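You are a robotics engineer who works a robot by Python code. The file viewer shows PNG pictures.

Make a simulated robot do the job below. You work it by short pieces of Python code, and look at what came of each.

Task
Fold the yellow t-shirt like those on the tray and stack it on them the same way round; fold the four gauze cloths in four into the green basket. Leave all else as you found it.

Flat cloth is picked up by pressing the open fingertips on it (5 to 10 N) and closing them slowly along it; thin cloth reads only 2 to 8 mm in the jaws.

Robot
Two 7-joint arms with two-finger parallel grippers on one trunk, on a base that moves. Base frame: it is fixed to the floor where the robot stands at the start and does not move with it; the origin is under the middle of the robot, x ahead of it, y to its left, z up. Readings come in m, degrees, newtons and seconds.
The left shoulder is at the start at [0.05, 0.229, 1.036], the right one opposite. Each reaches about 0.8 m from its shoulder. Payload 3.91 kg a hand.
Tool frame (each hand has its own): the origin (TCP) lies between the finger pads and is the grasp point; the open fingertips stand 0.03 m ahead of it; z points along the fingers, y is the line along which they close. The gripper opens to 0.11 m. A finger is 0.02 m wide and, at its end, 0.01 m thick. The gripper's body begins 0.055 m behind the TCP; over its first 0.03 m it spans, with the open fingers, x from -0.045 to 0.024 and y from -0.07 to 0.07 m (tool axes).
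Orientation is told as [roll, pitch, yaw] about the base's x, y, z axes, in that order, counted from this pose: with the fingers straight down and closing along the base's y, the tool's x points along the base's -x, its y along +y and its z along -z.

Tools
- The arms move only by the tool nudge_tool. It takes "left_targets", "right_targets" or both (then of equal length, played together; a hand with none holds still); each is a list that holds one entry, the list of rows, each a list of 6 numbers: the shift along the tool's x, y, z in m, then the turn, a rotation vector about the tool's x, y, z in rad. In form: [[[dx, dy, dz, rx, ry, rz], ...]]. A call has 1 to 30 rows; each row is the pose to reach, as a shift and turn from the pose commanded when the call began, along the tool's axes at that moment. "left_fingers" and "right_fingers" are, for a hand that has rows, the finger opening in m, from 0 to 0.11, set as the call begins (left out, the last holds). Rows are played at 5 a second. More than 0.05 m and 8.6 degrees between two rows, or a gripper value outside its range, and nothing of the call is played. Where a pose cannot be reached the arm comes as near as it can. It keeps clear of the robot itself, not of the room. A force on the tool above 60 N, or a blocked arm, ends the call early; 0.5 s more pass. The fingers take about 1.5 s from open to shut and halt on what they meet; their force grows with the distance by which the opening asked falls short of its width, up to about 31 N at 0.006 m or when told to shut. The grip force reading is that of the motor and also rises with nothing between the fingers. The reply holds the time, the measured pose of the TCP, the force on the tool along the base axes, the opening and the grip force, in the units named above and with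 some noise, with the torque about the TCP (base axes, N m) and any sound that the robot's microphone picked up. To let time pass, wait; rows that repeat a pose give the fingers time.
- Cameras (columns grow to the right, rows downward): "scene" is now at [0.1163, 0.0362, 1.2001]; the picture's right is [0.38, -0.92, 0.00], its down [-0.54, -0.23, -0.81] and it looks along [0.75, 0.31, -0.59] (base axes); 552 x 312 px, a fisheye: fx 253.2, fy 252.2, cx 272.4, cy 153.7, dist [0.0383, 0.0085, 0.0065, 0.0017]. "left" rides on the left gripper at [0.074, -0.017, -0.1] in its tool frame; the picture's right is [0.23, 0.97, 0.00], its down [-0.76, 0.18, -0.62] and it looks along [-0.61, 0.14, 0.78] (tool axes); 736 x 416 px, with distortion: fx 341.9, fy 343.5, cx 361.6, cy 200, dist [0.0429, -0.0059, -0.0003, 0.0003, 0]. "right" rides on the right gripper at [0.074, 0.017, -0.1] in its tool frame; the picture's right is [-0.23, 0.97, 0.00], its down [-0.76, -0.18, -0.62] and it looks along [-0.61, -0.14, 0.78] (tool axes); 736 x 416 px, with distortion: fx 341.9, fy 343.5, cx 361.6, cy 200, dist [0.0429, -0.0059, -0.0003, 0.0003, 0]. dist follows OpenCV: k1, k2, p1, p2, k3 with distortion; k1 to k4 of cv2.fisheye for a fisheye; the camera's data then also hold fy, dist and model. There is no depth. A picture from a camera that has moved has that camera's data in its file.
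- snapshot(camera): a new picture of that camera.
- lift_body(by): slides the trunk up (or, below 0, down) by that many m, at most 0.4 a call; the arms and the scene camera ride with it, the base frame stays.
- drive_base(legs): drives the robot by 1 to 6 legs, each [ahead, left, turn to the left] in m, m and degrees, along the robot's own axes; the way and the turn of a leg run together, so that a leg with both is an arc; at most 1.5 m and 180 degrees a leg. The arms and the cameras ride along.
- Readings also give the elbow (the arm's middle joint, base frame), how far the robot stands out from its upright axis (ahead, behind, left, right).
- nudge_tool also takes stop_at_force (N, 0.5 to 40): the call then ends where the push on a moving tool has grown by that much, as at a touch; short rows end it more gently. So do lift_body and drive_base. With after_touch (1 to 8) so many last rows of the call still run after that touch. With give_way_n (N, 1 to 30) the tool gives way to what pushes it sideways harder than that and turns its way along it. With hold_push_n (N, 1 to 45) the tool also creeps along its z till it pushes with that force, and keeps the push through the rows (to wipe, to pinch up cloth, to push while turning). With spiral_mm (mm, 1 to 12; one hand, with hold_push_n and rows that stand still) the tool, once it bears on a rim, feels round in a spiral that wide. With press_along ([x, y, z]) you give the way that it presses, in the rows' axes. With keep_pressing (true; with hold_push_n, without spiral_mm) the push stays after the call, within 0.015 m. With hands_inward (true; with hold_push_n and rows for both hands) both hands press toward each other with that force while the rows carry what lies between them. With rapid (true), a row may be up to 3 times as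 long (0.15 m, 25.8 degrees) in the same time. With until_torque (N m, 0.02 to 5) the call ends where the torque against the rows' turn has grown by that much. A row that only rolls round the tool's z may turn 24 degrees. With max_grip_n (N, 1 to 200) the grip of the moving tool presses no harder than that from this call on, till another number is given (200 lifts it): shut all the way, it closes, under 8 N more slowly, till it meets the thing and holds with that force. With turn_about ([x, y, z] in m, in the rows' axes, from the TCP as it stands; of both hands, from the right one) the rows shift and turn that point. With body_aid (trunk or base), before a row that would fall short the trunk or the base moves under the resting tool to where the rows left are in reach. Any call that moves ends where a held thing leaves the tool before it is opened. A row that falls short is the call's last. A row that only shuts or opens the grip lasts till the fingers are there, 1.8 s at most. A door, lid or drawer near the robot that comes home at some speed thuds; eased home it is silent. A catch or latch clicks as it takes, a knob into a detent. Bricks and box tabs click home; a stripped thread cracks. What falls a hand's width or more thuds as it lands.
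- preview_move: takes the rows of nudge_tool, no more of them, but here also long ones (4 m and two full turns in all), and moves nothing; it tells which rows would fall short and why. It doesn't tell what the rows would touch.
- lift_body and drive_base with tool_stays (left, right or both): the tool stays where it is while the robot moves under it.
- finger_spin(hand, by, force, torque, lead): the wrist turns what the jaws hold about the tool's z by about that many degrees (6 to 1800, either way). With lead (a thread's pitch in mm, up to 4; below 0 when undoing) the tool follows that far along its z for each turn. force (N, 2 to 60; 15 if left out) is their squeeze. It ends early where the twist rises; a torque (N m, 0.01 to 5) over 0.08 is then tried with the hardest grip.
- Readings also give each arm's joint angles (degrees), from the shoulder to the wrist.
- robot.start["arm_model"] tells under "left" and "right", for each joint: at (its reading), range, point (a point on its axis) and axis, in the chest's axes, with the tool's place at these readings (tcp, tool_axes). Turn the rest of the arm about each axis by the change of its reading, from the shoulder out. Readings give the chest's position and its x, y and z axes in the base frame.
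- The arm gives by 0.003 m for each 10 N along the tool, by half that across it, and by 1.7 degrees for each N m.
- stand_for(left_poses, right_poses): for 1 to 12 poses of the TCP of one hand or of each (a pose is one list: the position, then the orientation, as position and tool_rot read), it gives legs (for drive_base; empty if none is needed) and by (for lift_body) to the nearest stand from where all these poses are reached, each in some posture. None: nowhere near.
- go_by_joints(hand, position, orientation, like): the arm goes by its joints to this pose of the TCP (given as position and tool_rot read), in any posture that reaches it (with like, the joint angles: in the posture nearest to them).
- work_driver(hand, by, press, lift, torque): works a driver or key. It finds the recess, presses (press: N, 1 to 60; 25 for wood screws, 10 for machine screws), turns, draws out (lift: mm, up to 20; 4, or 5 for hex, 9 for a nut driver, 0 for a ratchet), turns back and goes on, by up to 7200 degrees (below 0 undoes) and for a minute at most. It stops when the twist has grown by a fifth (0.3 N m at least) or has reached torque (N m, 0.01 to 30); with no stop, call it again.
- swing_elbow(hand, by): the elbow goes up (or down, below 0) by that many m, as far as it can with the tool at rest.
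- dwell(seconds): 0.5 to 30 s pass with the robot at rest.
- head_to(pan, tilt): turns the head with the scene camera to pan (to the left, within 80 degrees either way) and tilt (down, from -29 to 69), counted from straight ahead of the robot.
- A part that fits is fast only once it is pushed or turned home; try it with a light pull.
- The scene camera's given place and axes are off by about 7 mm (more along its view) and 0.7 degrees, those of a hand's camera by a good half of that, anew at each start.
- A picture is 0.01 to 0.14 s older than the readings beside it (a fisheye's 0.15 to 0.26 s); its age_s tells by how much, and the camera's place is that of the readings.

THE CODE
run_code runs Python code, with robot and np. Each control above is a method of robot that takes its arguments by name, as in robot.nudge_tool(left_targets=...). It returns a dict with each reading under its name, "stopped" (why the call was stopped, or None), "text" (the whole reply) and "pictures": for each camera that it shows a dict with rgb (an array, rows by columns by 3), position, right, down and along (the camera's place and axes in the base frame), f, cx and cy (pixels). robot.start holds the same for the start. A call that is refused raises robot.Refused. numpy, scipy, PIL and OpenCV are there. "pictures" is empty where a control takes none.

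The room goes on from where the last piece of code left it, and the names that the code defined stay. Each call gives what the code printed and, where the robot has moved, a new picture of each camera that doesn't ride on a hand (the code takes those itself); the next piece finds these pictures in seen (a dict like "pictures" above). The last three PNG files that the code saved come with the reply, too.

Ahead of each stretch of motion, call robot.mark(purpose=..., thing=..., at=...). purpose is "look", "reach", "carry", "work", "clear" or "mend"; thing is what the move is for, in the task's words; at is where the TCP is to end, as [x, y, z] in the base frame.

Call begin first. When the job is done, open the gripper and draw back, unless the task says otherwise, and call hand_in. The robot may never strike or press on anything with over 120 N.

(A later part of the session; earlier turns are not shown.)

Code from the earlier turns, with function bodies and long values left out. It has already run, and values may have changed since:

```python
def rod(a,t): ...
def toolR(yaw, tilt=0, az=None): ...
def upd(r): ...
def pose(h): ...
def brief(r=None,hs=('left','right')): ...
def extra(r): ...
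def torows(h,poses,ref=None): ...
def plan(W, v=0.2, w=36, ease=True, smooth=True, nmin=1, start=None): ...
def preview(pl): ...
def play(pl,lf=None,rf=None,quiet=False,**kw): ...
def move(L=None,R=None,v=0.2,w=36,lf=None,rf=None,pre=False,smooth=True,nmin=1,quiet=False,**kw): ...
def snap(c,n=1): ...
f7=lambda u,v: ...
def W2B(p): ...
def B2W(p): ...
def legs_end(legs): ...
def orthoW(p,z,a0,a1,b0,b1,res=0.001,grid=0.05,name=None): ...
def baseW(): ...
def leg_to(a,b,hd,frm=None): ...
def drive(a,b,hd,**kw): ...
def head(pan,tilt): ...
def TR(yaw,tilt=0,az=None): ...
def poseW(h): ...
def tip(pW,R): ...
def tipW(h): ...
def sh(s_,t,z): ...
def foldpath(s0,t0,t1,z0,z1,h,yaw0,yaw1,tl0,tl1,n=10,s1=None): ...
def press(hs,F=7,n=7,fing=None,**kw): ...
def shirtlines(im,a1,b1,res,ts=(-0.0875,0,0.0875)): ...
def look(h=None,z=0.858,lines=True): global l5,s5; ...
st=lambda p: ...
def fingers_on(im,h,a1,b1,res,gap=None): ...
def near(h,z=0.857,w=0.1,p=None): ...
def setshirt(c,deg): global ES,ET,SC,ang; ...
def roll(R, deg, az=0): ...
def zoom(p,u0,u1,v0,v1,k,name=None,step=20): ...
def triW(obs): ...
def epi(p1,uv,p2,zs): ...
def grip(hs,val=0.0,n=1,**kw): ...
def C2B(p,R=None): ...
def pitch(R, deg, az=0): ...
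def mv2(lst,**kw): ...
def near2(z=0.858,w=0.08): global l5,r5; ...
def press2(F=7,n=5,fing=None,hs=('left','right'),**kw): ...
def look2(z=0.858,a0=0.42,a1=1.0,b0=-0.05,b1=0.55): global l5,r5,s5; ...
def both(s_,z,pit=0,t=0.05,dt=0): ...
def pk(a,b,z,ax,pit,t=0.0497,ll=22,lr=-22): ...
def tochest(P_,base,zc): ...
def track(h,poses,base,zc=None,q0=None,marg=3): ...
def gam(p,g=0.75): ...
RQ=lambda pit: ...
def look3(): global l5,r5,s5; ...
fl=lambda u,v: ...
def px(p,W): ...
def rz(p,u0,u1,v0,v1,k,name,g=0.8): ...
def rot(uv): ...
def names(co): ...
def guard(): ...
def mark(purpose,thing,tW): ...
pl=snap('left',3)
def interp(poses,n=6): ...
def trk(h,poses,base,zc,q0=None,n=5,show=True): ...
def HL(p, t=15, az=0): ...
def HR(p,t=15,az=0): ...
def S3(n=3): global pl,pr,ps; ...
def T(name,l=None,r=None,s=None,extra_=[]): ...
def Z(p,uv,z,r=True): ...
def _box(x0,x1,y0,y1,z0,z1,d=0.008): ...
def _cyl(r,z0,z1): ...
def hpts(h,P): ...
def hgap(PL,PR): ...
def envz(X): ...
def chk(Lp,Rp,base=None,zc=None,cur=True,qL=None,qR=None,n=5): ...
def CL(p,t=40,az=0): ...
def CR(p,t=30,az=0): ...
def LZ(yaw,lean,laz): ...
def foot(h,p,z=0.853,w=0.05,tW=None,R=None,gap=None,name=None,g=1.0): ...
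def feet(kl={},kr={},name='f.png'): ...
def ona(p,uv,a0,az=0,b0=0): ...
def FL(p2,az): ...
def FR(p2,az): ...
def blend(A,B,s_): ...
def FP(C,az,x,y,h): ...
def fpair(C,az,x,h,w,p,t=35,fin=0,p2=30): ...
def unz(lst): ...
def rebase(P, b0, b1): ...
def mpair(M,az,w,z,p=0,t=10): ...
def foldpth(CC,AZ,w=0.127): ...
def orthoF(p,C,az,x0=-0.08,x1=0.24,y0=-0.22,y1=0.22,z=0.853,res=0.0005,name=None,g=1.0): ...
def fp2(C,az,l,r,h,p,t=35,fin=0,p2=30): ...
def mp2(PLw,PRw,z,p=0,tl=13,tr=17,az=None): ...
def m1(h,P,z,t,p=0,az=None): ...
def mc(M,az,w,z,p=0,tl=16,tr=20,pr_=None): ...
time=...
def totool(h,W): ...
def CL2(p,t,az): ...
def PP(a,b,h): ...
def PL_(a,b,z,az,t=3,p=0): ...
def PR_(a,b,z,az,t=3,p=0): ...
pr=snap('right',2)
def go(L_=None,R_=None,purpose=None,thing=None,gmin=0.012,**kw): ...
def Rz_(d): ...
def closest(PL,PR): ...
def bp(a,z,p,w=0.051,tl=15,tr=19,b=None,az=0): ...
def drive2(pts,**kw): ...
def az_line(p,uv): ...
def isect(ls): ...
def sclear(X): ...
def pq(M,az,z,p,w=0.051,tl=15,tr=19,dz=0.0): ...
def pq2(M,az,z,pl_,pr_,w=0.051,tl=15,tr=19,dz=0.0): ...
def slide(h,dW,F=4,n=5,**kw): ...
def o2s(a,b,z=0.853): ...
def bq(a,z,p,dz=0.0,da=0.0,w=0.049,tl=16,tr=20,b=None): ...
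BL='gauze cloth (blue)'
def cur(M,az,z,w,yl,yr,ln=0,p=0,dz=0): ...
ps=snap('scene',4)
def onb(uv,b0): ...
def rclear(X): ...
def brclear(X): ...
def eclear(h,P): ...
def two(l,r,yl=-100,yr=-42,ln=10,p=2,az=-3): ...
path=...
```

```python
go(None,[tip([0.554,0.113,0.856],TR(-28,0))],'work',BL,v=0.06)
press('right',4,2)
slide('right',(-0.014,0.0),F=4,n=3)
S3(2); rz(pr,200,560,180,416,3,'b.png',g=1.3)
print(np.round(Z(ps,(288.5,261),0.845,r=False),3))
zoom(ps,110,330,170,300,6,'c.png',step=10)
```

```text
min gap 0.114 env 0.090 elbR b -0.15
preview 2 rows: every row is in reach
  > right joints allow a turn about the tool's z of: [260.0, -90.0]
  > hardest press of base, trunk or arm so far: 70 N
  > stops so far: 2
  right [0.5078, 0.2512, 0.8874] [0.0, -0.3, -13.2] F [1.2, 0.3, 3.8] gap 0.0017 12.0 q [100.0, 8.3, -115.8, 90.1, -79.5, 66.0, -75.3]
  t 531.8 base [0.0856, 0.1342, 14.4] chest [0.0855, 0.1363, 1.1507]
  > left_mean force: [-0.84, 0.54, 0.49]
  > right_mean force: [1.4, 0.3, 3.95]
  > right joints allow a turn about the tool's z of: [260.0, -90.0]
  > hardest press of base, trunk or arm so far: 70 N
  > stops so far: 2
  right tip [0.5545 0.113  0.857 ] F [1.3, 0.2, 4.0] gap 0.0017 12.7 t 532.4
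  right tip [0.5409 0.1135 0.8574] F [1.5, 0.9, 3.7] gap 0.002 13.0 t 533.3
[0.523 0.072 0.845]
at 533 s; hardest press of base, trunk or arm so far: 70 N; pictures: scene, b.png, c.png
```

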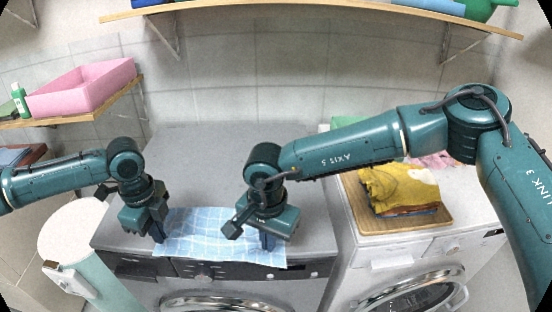

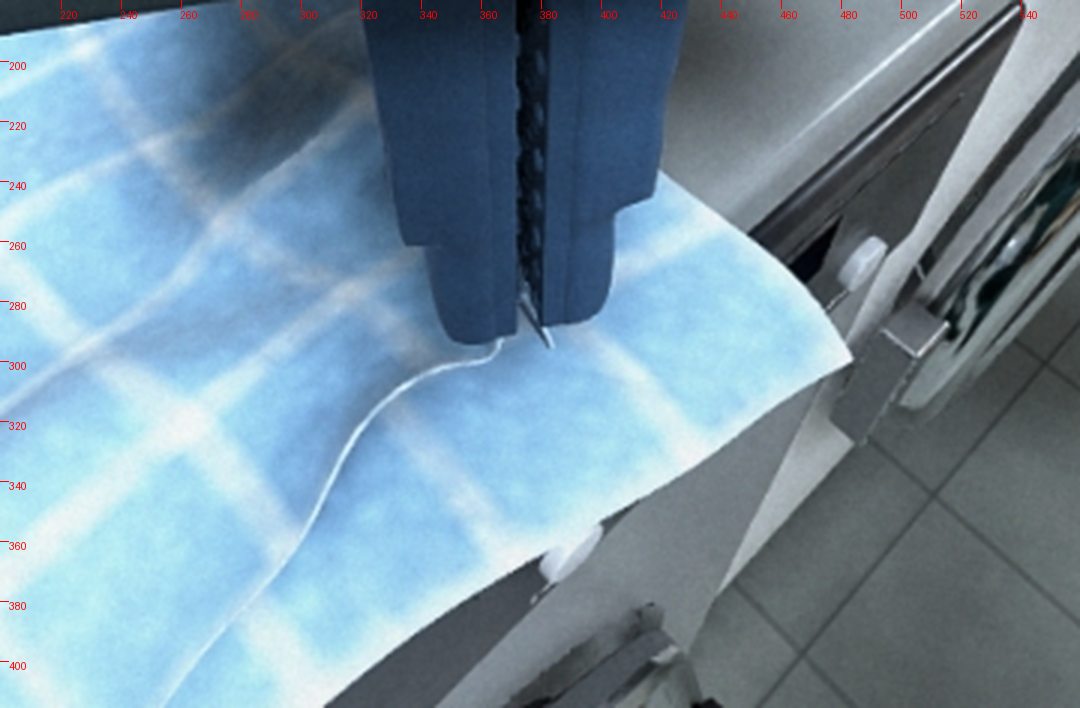

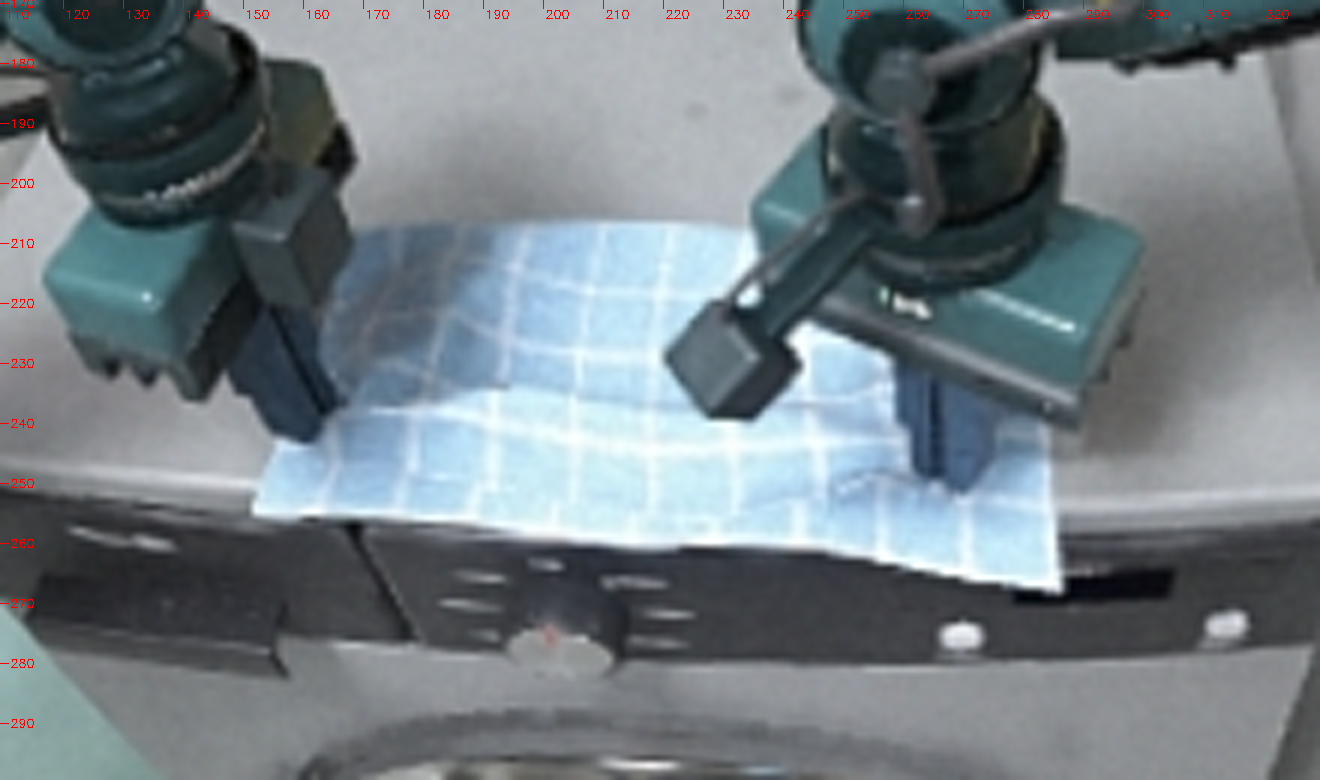

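```python
T('LR',r=(484,299),s=(286.5,268))
Lq=LZ(-100,22,165); Rq=LZ(-24,10,-120)
ok=go([tip([0.549,0.353,0.876],LZ(-100,10,165)),tip([0.542,0.355,0.870],Lq)],[tip([0.535,0.113,0.866],TR(-27,0)),tip([0.515,0.113,0.861],Rq)],'work',BL,v=0.05,w=30)
if ok:
    S3(2); rz(pr,200,560,180,416,3,'b.png',g=1.3)
    go([tip([0.538,0.357,0.871],Lq),tip([0.528,0.361,0.876],Lq),tip([0.522,0.363,0.895],Lq)],[tip([0.514,0.108,0.861],Rq),tip([0.511,0.095,0.864],Rq),tip([0.508,0.082,0.885],Rq)],'clear',BL,v=0.03,lf=0.02,rf=0.02)
    S3(3); rz(pr,200,560,180,416,3,'a.png',g=1.3); zoom(ps,110,330,170,300,6,'c.png',step=10)
```

```text
LR [0.5032 0.0785 0.8445] [0.003, 0.003]
min gap 0.095 env 0.070 elbR b -0.16
preview 5 rows: every row is in reach
  > left joints allow a turn about the tool's z of: [120.0, -230.0]
  > right joints allow a turn about the tool's z of: [270.0, -90.0]
  > hardest press of base, trunk or arm so far: 70 N
  > stops so far: 2
  left [0.4449, 0.4817, 0.8982] [-21.8, 1.8, -85.5] F [-0.6, -0.3, 0.5] gap 0.002 5.1 q [84.7, 44.2, -96.1, 90.4, 97.8, -98.8, -52.7]
  right [0.4694, 0.2454, 0.8895] [-9.8, 1.2, -9.3] F [0.1, 1.9, 0.9] gap 0.002 12.8 q [100.4, 3.3, -115.7, 90.0, -74.7, 74.6, -76.1]
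  t 534.6 base [0.0856, 0.1342, 14.4] chest [0.0856, 0.1363, 1.1506]
min gap 0.097 env 0.071 elbR b -0.16
preview 9 rows: every row is in reach
  > left joints allow a turn about the tool's z of: [120.0, -220.0]
  > right joints allow a turn about the tool's z of: [270.0, -90.0]
  > hardest press of base, trunk or arm so far: 70 N
  > stops so far: 2
  left [0.4234, 0.4852, 0.9225] [-21.8, 1.8, -85.5] F [-0.9, 0.5, 0.5] gap 0.02 0.1 q [86.6, 48.5, -94.7, 96.8, 99.2, -101.2, -50.3]
  right [0.4719, 0.2135, 0.9148] [-10.2, 0.9, -9.4] F [0.4, 0.5, 0.2] gap 0.02 0.1 q [104.1, 9.3, -114.9, 96.9, -74.1, 76.1, -75.8]
  t 536.8 base [0.0856, 0.1342, 14.4] chest [0.0855, 0.1362, 1.1506]
at 537 s; hardest press of base, trunk or arm so far: 70 N; pictures: scene, b.png, a.png, c.png
```

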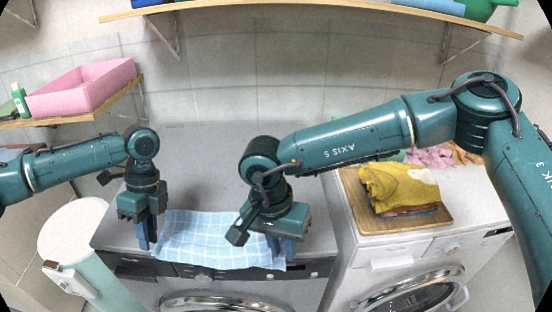

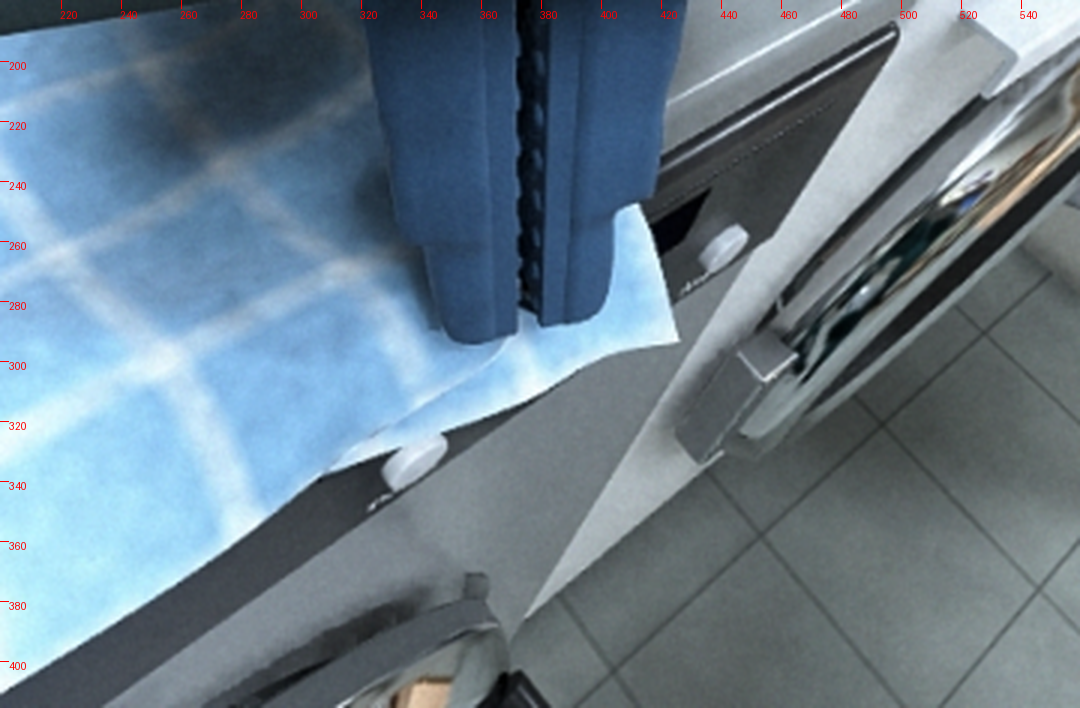

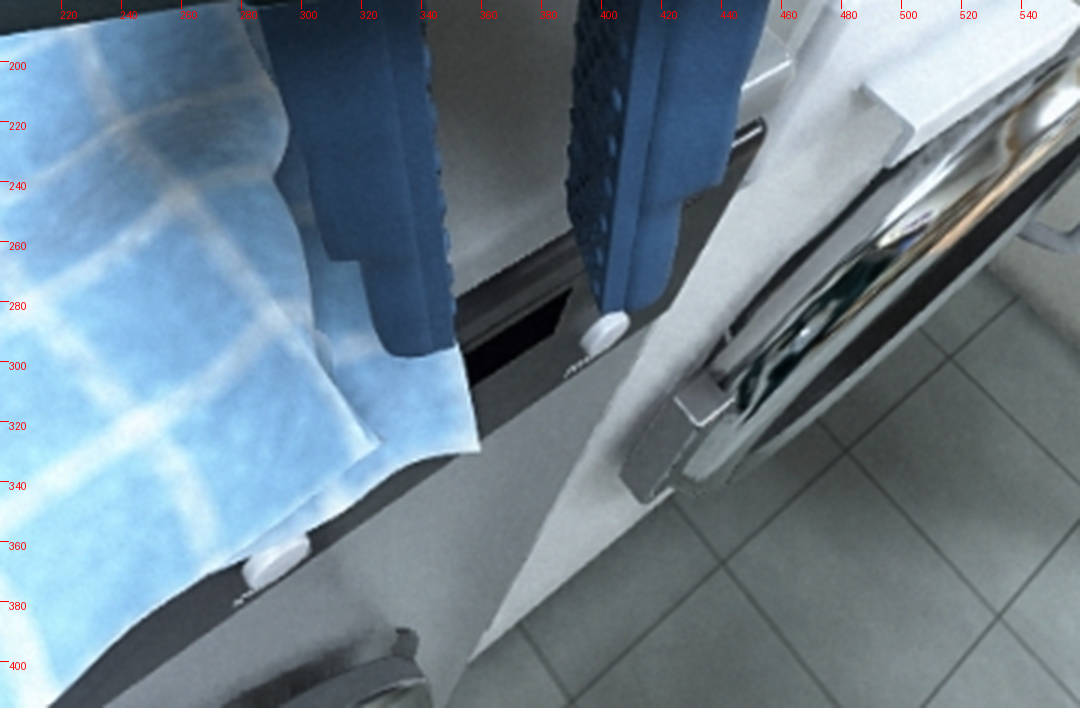

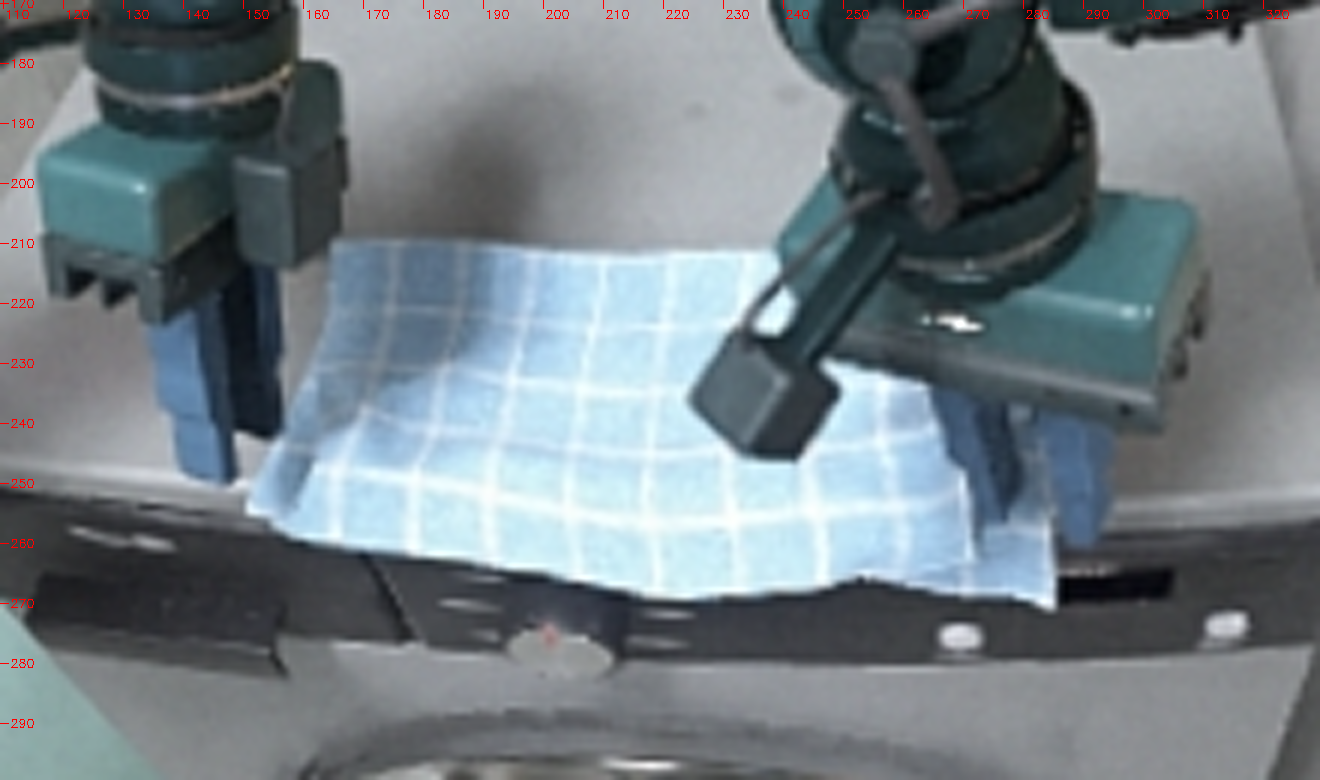

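```python
S3(8)
rz(pr,240,380,200,380,7,'a.png',g=2.0); zoom(ps,250,300,235,280,20,'c.png',step=5)
T('crease end',r=(326,327),s=(272,263)); T('bottom corner',r=(360,330),s=(285.5,271)); T('line8 hem',r=(270,365),s=(260,266));T('crease back',r=(298,290),s=(270,252))
```

```text
crease end [0.5008 0.1073 0.873 ] [0.0014, 0.0014]
bottom corner [0.5026 0.0805 0.8328] [0.0032, 0.0032]
line8 hem [0.5044 0.1311 0.8563] [0.0007, 0.0007]
crease back [0.517  0.1115 0.8862] [0.0027, 0.0027]
at 537 s; hardest press of base, trunk or arm so far: 70 N; pictures: a.png, c.png
```

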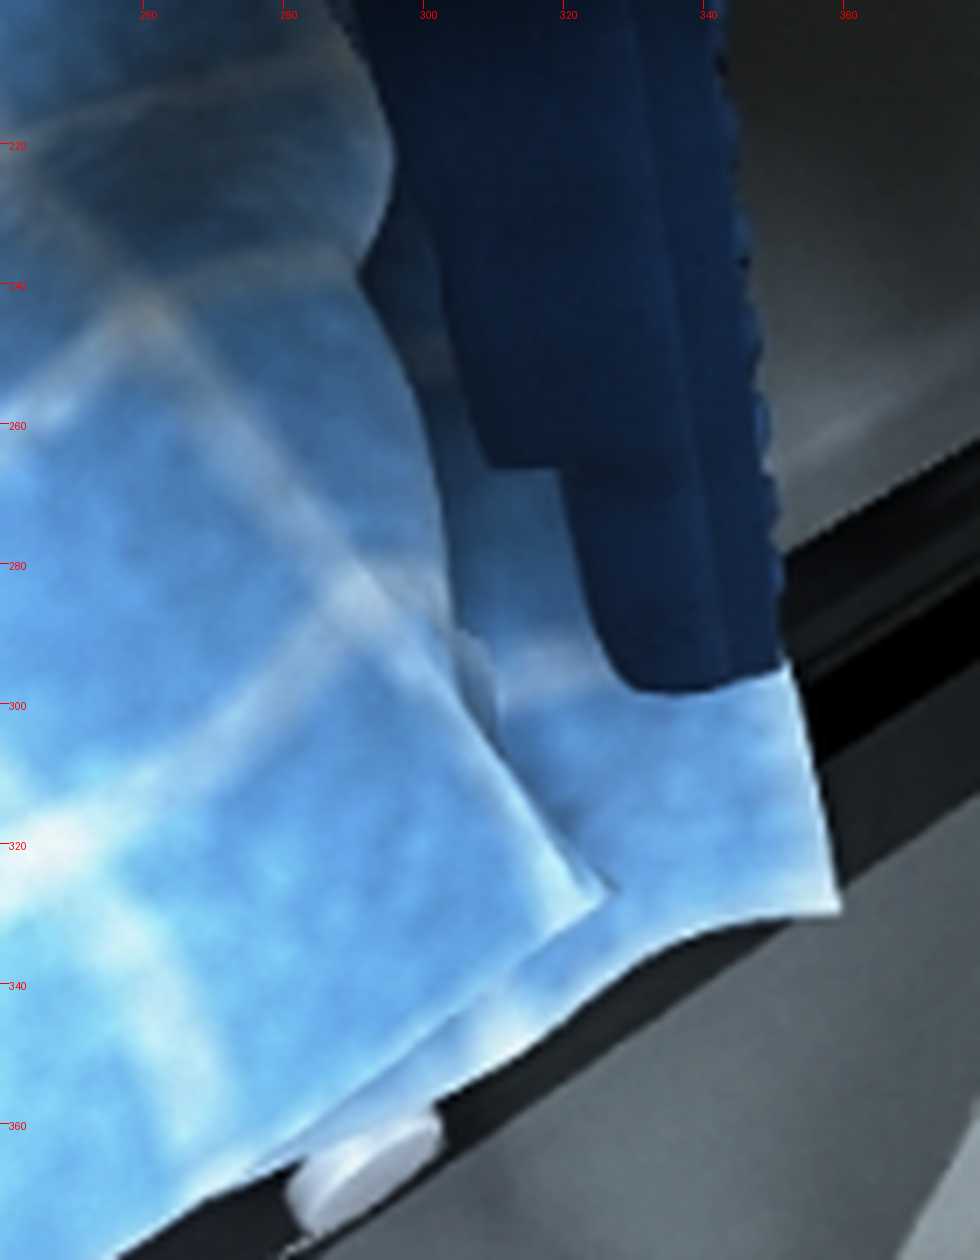

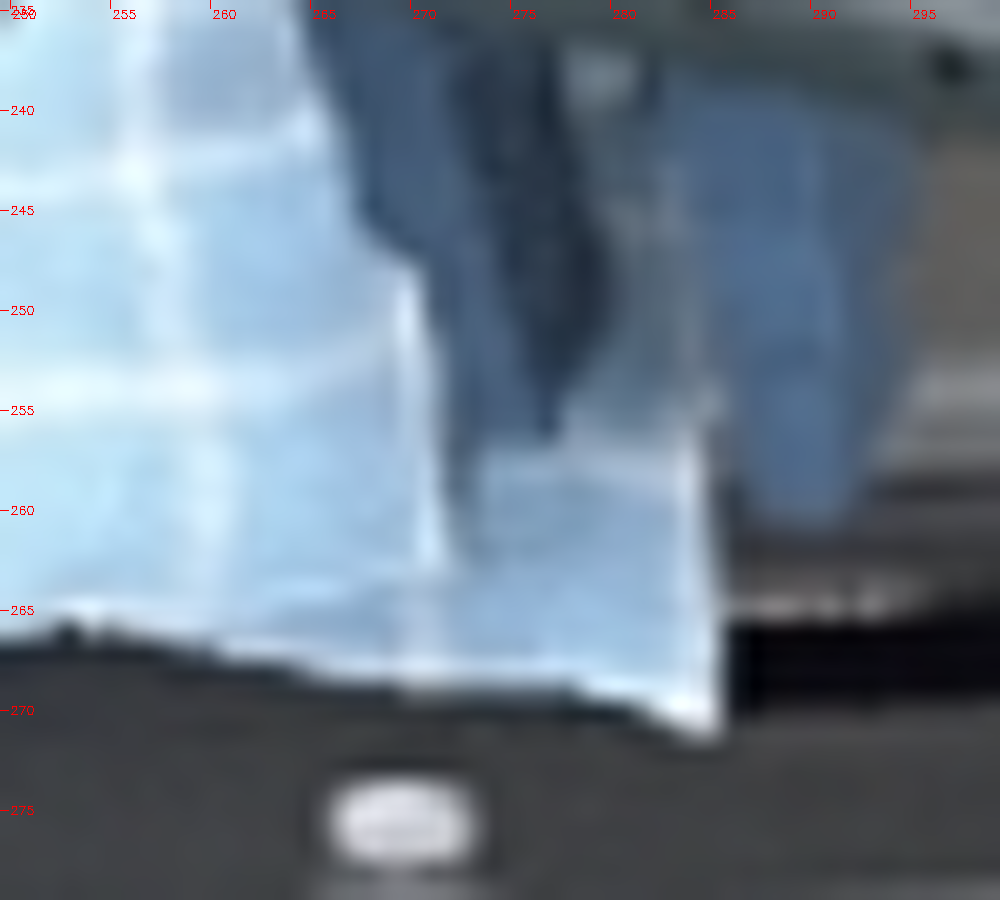

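```python
import inspect
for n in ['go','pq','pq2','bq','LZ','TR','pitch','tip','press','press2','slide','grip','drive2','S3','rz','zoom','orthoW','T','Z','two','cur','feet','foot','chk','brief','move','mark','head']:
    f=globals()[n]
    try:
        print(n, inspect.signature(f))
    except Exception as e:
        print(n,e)
S3('a0')
```

```text
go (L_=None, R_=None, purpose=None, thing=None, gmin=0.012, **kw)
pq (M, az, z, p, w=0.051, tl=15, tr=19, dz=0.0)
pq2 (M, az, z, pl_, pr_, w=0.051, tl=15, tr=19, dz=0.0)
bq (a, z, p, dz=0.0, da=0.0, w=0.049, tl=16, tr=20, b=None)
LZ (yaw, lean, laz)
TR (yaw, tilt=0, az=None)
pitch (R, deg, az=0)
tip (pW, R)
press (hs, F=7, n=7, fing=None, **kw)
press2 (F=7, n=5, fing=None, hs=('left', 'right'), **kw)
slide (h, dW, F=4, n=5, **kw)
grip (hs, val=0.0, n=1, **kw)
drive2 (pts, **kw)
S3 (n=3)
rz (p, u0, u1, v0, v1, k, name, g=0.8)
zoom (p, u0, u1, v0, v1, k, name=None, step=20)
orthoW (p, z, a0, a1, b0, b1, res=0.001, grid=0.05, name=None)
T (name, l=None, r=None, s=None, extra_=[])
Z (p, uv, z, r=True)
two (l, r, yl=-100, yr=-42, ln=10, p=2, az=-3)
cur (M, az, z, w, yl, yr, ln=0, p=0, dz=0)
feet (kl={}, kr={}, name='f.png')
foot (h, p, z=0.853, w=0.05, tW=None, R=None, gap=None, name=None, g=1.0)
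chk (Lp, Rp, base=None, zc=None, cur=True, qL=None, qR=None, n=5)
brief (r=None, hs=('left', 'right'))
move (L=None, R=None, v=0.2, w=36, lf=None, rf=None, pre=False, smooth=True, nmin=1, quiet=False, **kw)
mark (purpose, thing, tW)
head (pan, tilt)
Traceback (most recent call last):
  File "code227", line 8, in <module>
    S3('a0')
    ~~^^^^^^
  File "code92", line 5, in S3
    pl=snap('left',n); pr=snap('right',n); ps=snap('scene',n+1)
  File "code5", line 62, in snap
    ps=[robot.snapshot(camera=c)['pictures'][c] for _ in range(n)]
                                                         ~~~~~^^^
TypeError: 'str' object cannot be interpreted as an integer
at 537 s; hardest press of base, trunk or arm so far: 70 N; pictures: none, as the robot has not moved
```

```python
S3(3)
from PIL import Image
Image.fromarray(ps['rgb'].astype('uint8')).resize((1104,624),Image.BICUBIC).save('s.png')
rz(pr,0,736,0,416,1.6,'r.png')
rz(pl,0,736,0,416,1.6,'l.png')
print(brief())
print(tipW('left'),tipW('right'),baseW())
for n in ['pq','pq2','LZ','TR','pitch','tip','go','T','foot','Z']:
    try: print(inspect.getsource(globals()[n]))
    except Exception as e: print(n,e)
```

```text
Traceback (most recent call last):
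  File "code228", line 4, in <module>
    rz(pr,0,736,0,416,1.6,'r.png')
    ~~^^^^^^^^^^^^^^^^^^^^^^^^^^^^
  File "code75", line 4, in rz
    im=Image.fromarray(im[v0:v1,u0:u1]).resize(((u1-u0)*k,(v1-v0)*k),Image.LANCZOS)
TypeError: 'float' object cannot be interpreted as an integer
at 537 s; hardest press of base, trunk or arm so far: 70 N; pictures: s.png
```

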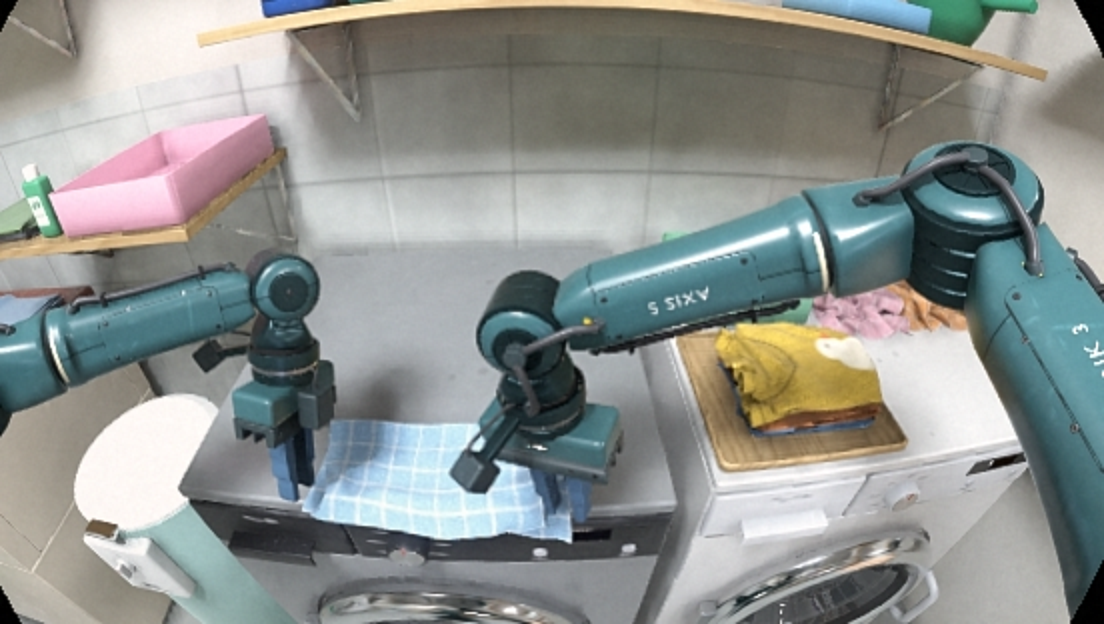

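```python
rz(pr,0,736,0,416,2,'r.png')
rz(pl,0,736,0,416,2,'l.png')
zoom(ps,220,330,195,285,10,'s.png',step=10)
print(brief())
print(tipW('left'),tipW('right'),baseW())
```

```text
left [0.4234, 0.4852, 0.9225] [-21.8, 1.8, -85.5] F [-0.9, 0.5, 0.5] gap 0.02 0.1 q [86.6, 48.5, -94.7, 96.8, 99.2, -101.2, -50.3]
  right [0.4719, 0.2135, 0.9148] [-10.2, 0.9, -9.4] F [0.4, 0.5, 0.2] gap 0.02 0.1 q [104.1, 9.3, -114.9, 96.9, -74.1, 76.1, -75.8]
  t 536.8 base [0.0856, 0.1342, 14.4] chest [0.0855, 0.1362, 1.1506]
None
[0.5225 0.3638 0.8947] [0.5082 0.0812 0.8853] (np.float64(0.11704090277952481), np.float64(0.10788154187141479), -0.40000000000000036)
at 537 s; hardest press of base, trunk or arm so far: 70 N; pictures: r.png, l.png, s.png
```

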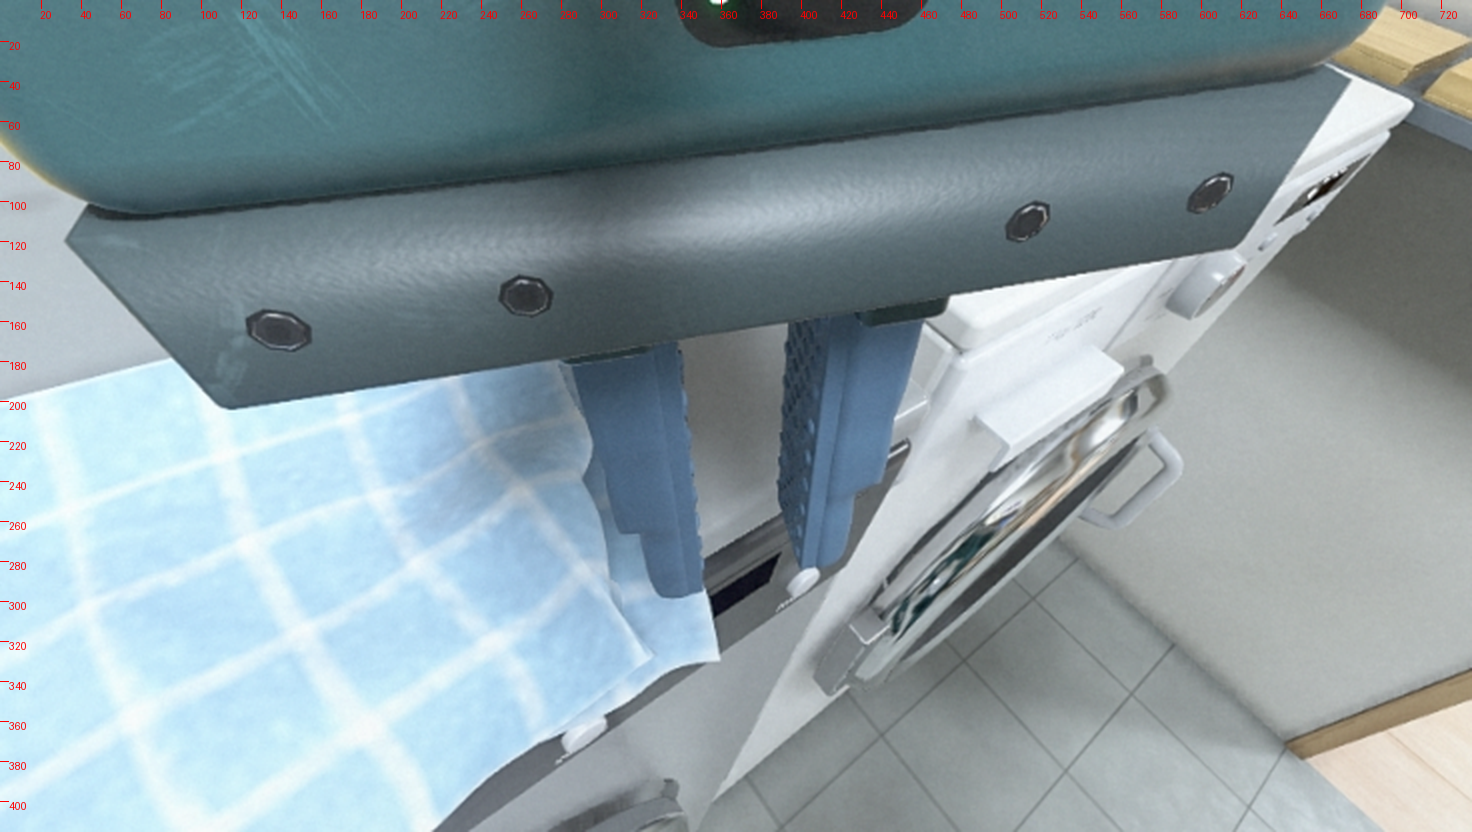

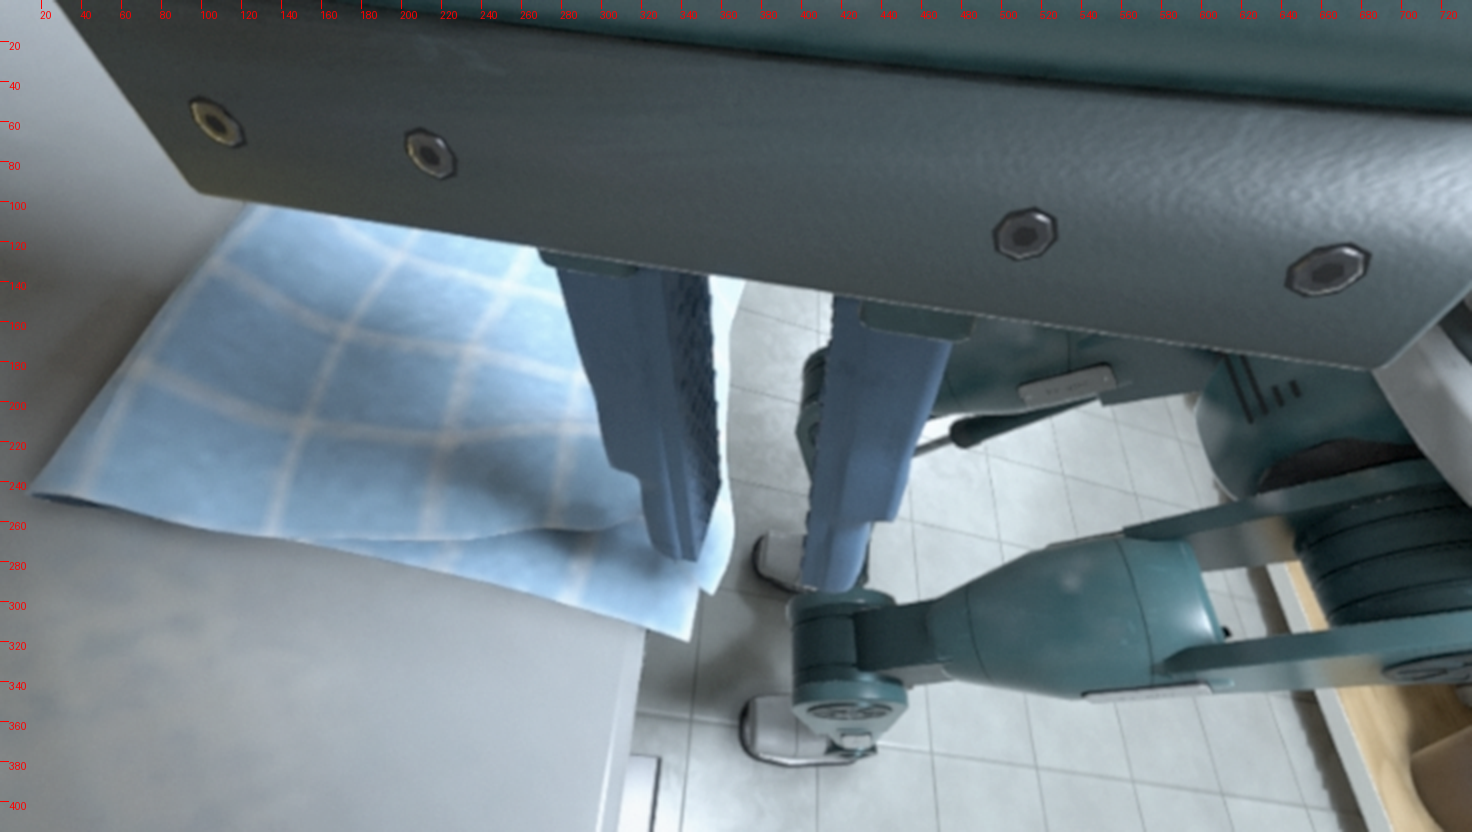

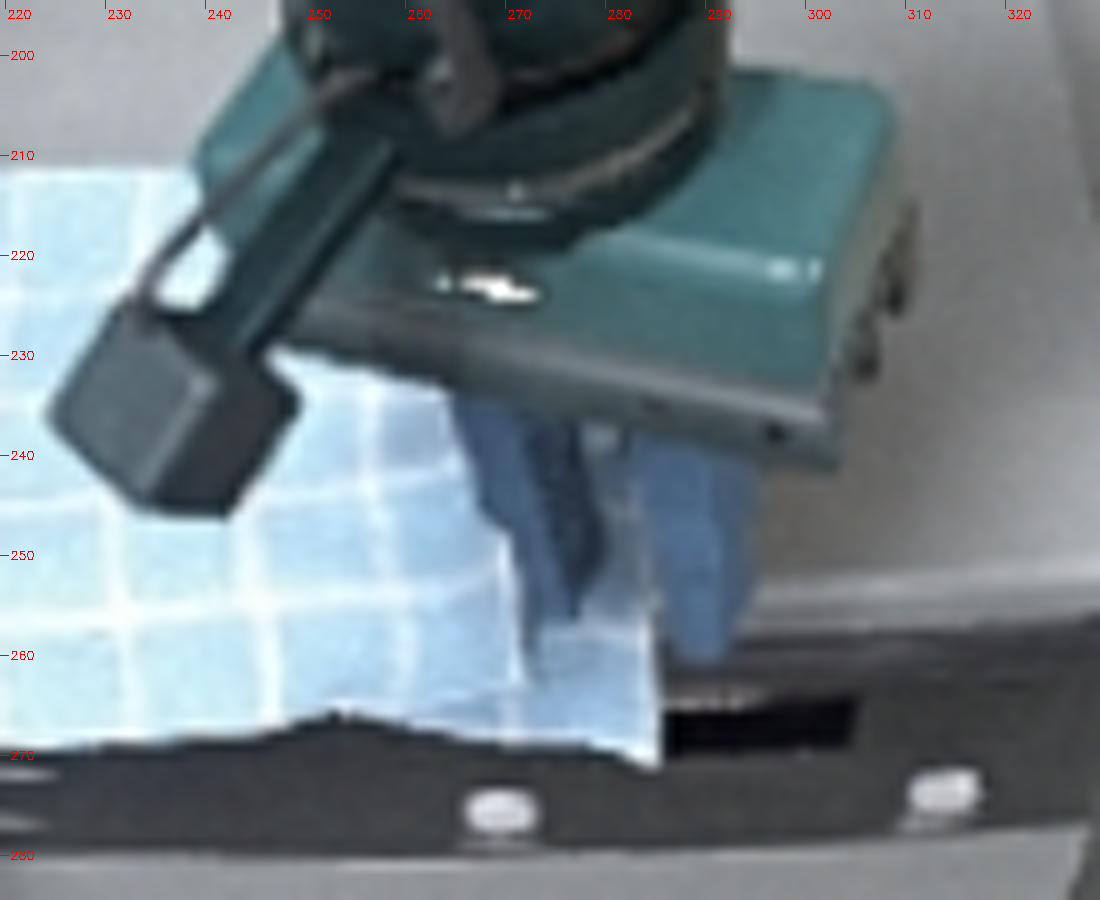

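```python
for yaw,ln in [(0,50),(10,50),(20,50),(10,60),(20,60)]:
    print(yaw,ln)
    Rp=[tip([0.485,0.078,0.888],LZ(-18,10,-20)),tip([0.475,0.10,0.875],LZ(yaw,ln,yaw)),tip([0.512,0.105,0.855],LZ(yaw,ln,yaw))]
    Lp=[tip([0.57,0.30,0.93],LZ(-125,10,165)),tip([0.645,0.13,0.92],LZ(-175,0,0)),tip([0.645,0.13,0.92],LZ(-175,0,0))]
    chk(Lp,Rp)
```

```text
0 50
0 L 0.000 [87, 48, -95, 96, 99, -101, -51] R 0.000 [104, 9, -115, 97, -74, 76, -76] elbR b -0.16 z 1.22 elbL z 1.14 gap 0.132 env 0.095 0.105
1 L 0.000 [90, 41, -90, 95, 96, -97, -70] R 0.000 [110, 13, -118, 116, -91, 66, -62] elbR b -0.17 z 1.22 elbL z 1.14 gap 0.116 env 0.107 0.109
2 L 0.000 [88, 12, -90, 71, 89, -90, -115] R 0.000 [110, -13, -131, 130, -134, 86, -25] elbR b -0.15 z 1.24 elbL z 1.14 gap 0.096 env 0.151 0.431
3 L 0.000 [88, 12, -90, 71, 89, -90, -115] R 0.000 [108, -12, -136, 123, -137, 80, -28] elbR b -0.04 z 1.23 elbL z 1.14 gap 0.134 env 0.154 0.519
10 50
0 L 0.000 [87, 48, -95, 96, 99, -101, -51] R 0.000 [104, 9, -115, 97, -74, 76, -76] elbR b -0.16 z 1.22 elbL z 1.14 gap 0.132 env 0.095 0.105
1 L 0.000 [90, 41, -90, 95, 96, -97, -70] R 0.000 [110, 13, -118, 116, -91, 66, -62] elbR b -0.17 z 1.22 elbL z 1.14 gap 0.116 env 0.107 0.109
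2 L 0.000 [88, 12, -90, 71, 89, -90, -115] R 0.000 [109, -8, -134, 134, -145, 84, -31] elbR b -0.16 z 1.24 elbL z 1.14 gap 0.099 env 0.151 0.432
3 L 0.000 [88, 12, -90, 71, 89, -90, -115] R 0.000 [108, -7, -138, 127, -149, 77, -33] elbR b -0.07 z 1.23 elbL z 1.14 gap 0.135 env 0.154 0.509
20 50
0 L 0.000 [87, 48, -95, 96, 99, -101, -51] R 0.000 [104, 9, -115, 97, -74, 76, -76] elbR b -0.16 z 1.22 elbL z 1.14 gap 0.132 env 0.095 0.105
1 L 0.000 [90, 41, -90, 95, 96, -97, -70] R 0.000 [110, 13, -118, 116, -91, 66, -62] elbR b -0.17 z 1.22 elbL z 1.14 gap 0.116 env 0.107 0.109
2 L 0.000 [88, 12, -90, 71, 89, -90, -115] R 0.000 [108, -1, -137, 137, -157, 80, -39] elbR b -0.16 z 1.23 elbL z 1.14 gap 0.102 env 0.151 0.432
3 L 0.000 [88, 12, -90, 71, 89, -90, -115] R 0.000 [107, 0, -140, 130, -160, 73, -40] elbR b -0.11 z 1.23 elbL z 1.14 gap 0.124 env 0.154 0.500
10 60
0 L 0.000 [87, 48, -95, 96, 99, -101, -51] R 0.000 [104, 9, -115, 97, -74, 76, -76] elbR b -0.16 z 1.22 elbL z 1.14 gap 0.132 env 0.095 0.105
1 L 0.000 [90, 41, -90, 95, 96, -97, -70] R 0.000 [110, 13, -118, 116, -91, 66, -62] elbR b -0.17 z 1.22 elbL z 1.14 gap 0.116 env 0.107 0.109
2 L 0.000 [88, 12, -90, 71, 89, -90, -115] R 0.000 [107, -16, -140, 133, -150, 95, -21] elbR b -0.15 z 1.22 elbL z 1.14 gap 0.103 env 0.151 0.441
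3 L 0.000 [88, 12, -90, 71, 89, -90, -115] R 0.000 [106, -15, -144, 126, -154, 88, -23] elbR b -0.03 z 1.22 elbL z 1.14 gap 0.152 env 0.154 0.525
20 60
0 L 0.000 [87, 48, -95, 96, 99, -101, -51] R 0.000 [104, 9, -115, 97, -74, 76, -76] elbR b -0.16 z 1.22 elbL z 1.14 gap 0.132 env 0.095 0.105
1 L 0.000 [90, 41, -90, 95, 96, -97, -70] R 0.000 [110, 13, -118, 116, -91, 66, -62] elbR b -0.17 z 1.22 elbL z 1.14 gap 0.116 env 0.107 0.109
2 L 0.000 [88, 12, -90, 71, 89, -90, -115] R 0.006 [109, -14, -144, 137, -161, 91, -24] elbR b -0.16 z 1.23 elbL z 1.14 gap 0.104 env 0.151 0.441
3 L 0.000 [88, 12, -90, 71, 89, -90, -115] R 0.018 [107, -11, -144, 129, -161, 84, -29] elbR b -0.05 z 1.22 elbL z 1.14 gap 0.141 env 0.154 0.515
at 537 s; hardest press of base, trunk or arm so far: 70 N; pictures: none, as the robot has not moved
```

```python
Rp=[tip([0.488,0.078,0.888],LZ(-16,8,-10)),tip([0.478,0.10,0.872],LZ(8,48,8))]
Lp=[tip([0.57,0.30,0.93],LZ(-128,10,165)),tip([0.645,0.125,0.91],LZ(-176,0,0))]
ok=go(Lp,Rp,'mend',BL,lf=0.03,rf=0.02)
S3(3); rz(pr,0,736,0,416,2,'r.png'); rz(pl,0,736,0,416,2,'l.png')
```

```text
min gap 0.093 env 0.095 elbR b -0.19
preview 13 rows: every row is in reach
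  > left joints allow a turn about the tool's z of: [50.0, -290.0]
  > right joints allow a turn about the tool's z of: [240.0, -60.0]
  > hardest press of base, trunk or arm so far: 70 N
  > stops so far: 2
  left [0.5912, 0.2838, 0.9381] [-0.3, -0.2, -161.3] F [-0.7, 0.8, 0.6] gap 0.0299 0.1 q [87.5, 10.7, -90.2, 70.2, 88.0, -88.9, -115.9]
  right [0.4157, 0.211, 0.8922] [0.2, -47.7, 22.6] F [0.5, 0.6, 0.4] gap 0.02 0.0 q [107.4, -5.0, -131.6, 132.8, -143.0, 83.5, -34.4]
  t 539.9 base [0.0856, 0.1342, 14.4] chest [0.0855, 0.1363, 1.1498]
at 540 s; hardest press of base, trunk or arm so far: 70 N; pictures: scene, r.png, l.png
```

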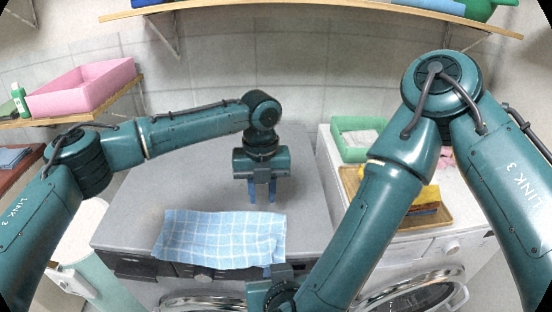

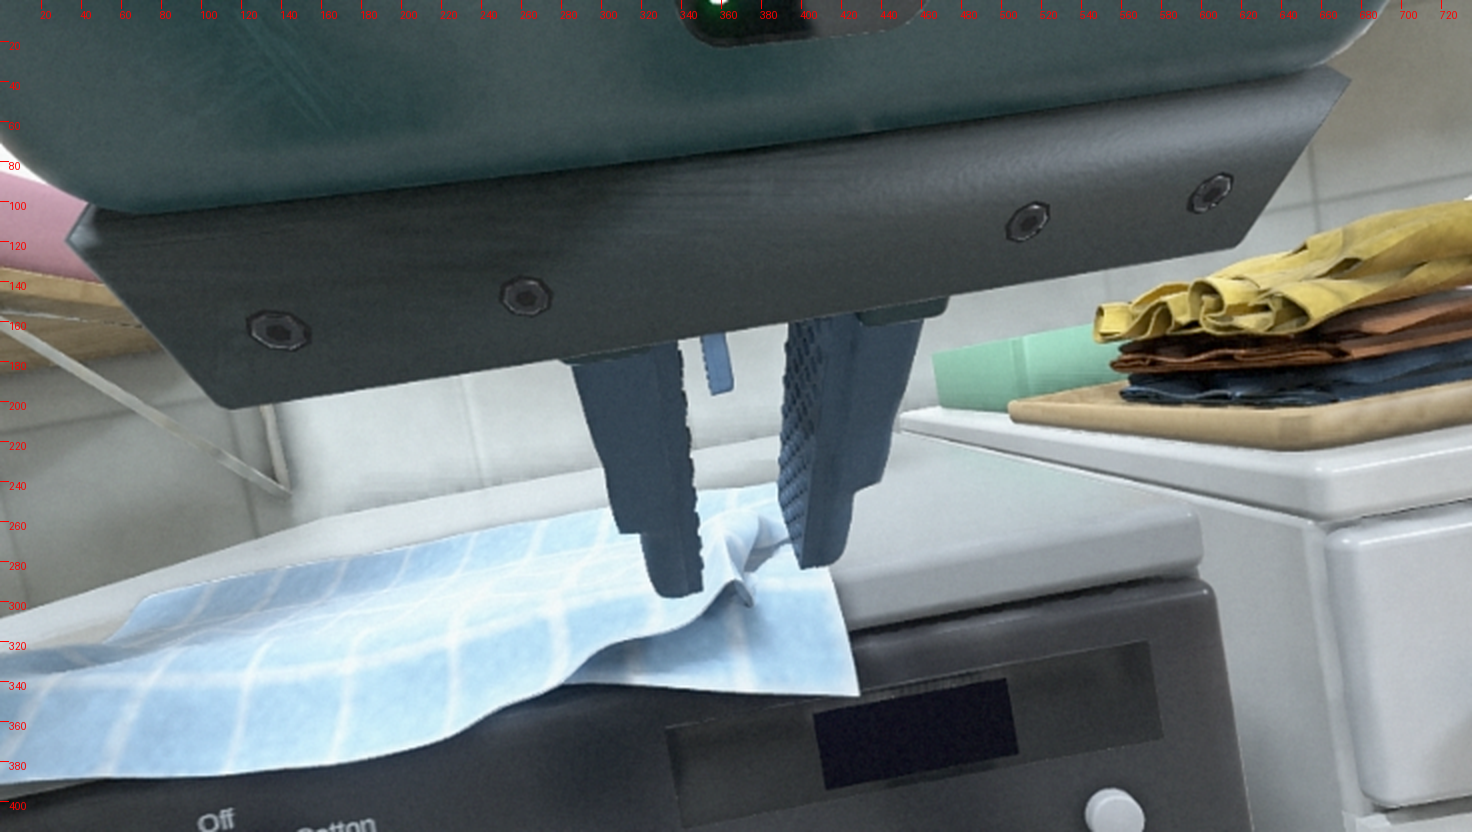

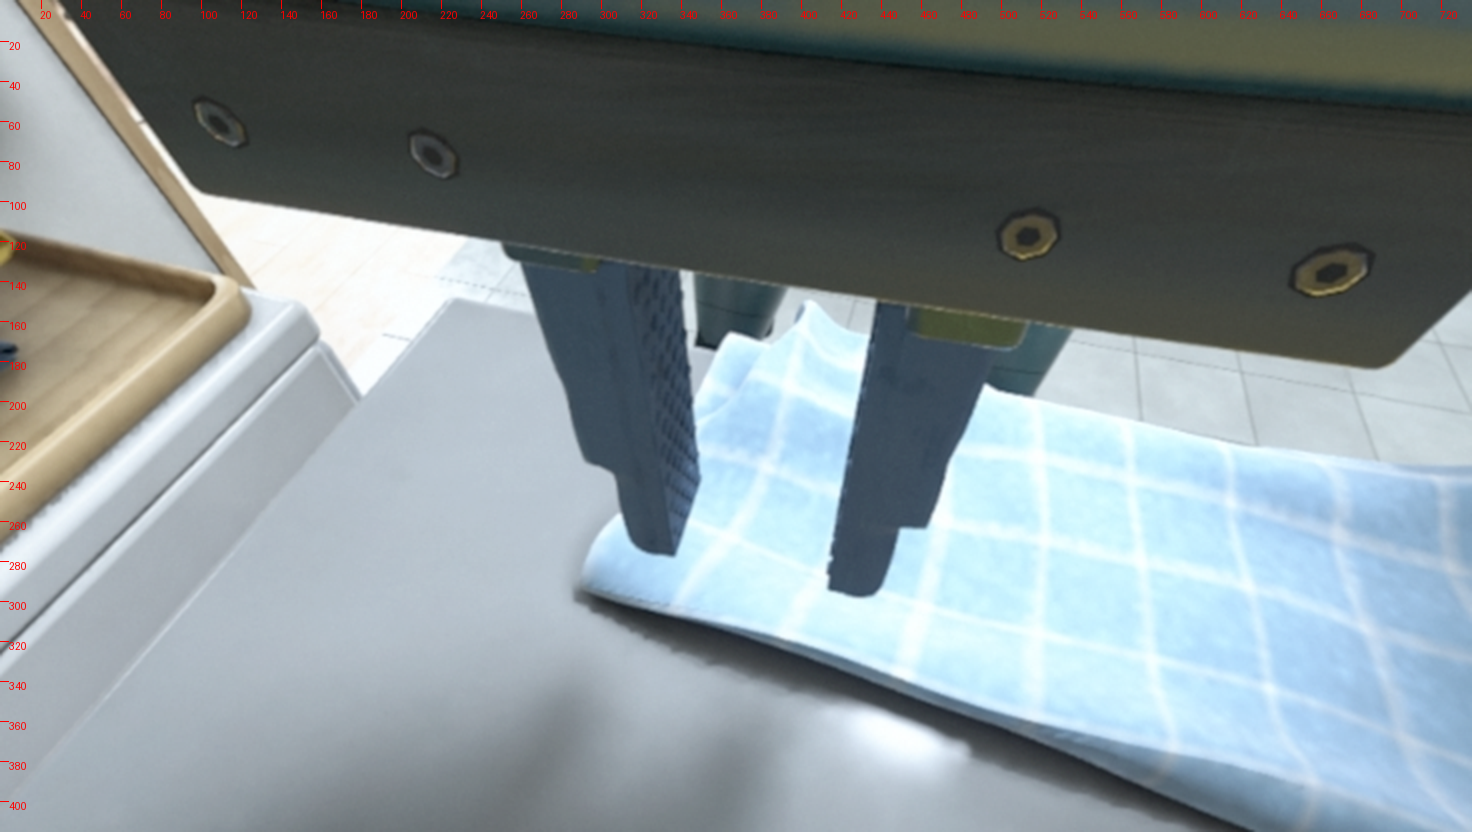

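```python
rz(pr,310,440,230,360,8,'r.png',g=1.6); rz(pl,330,460,130,230,8,'l.png',g=1.6); zoom(ps,240,310,195,290,10,'s.png',step=10)
```

```text
at 540 s; hardest press of base, trunk or arm so far: 70 N; pictures: r.png, l.png, s.png
```

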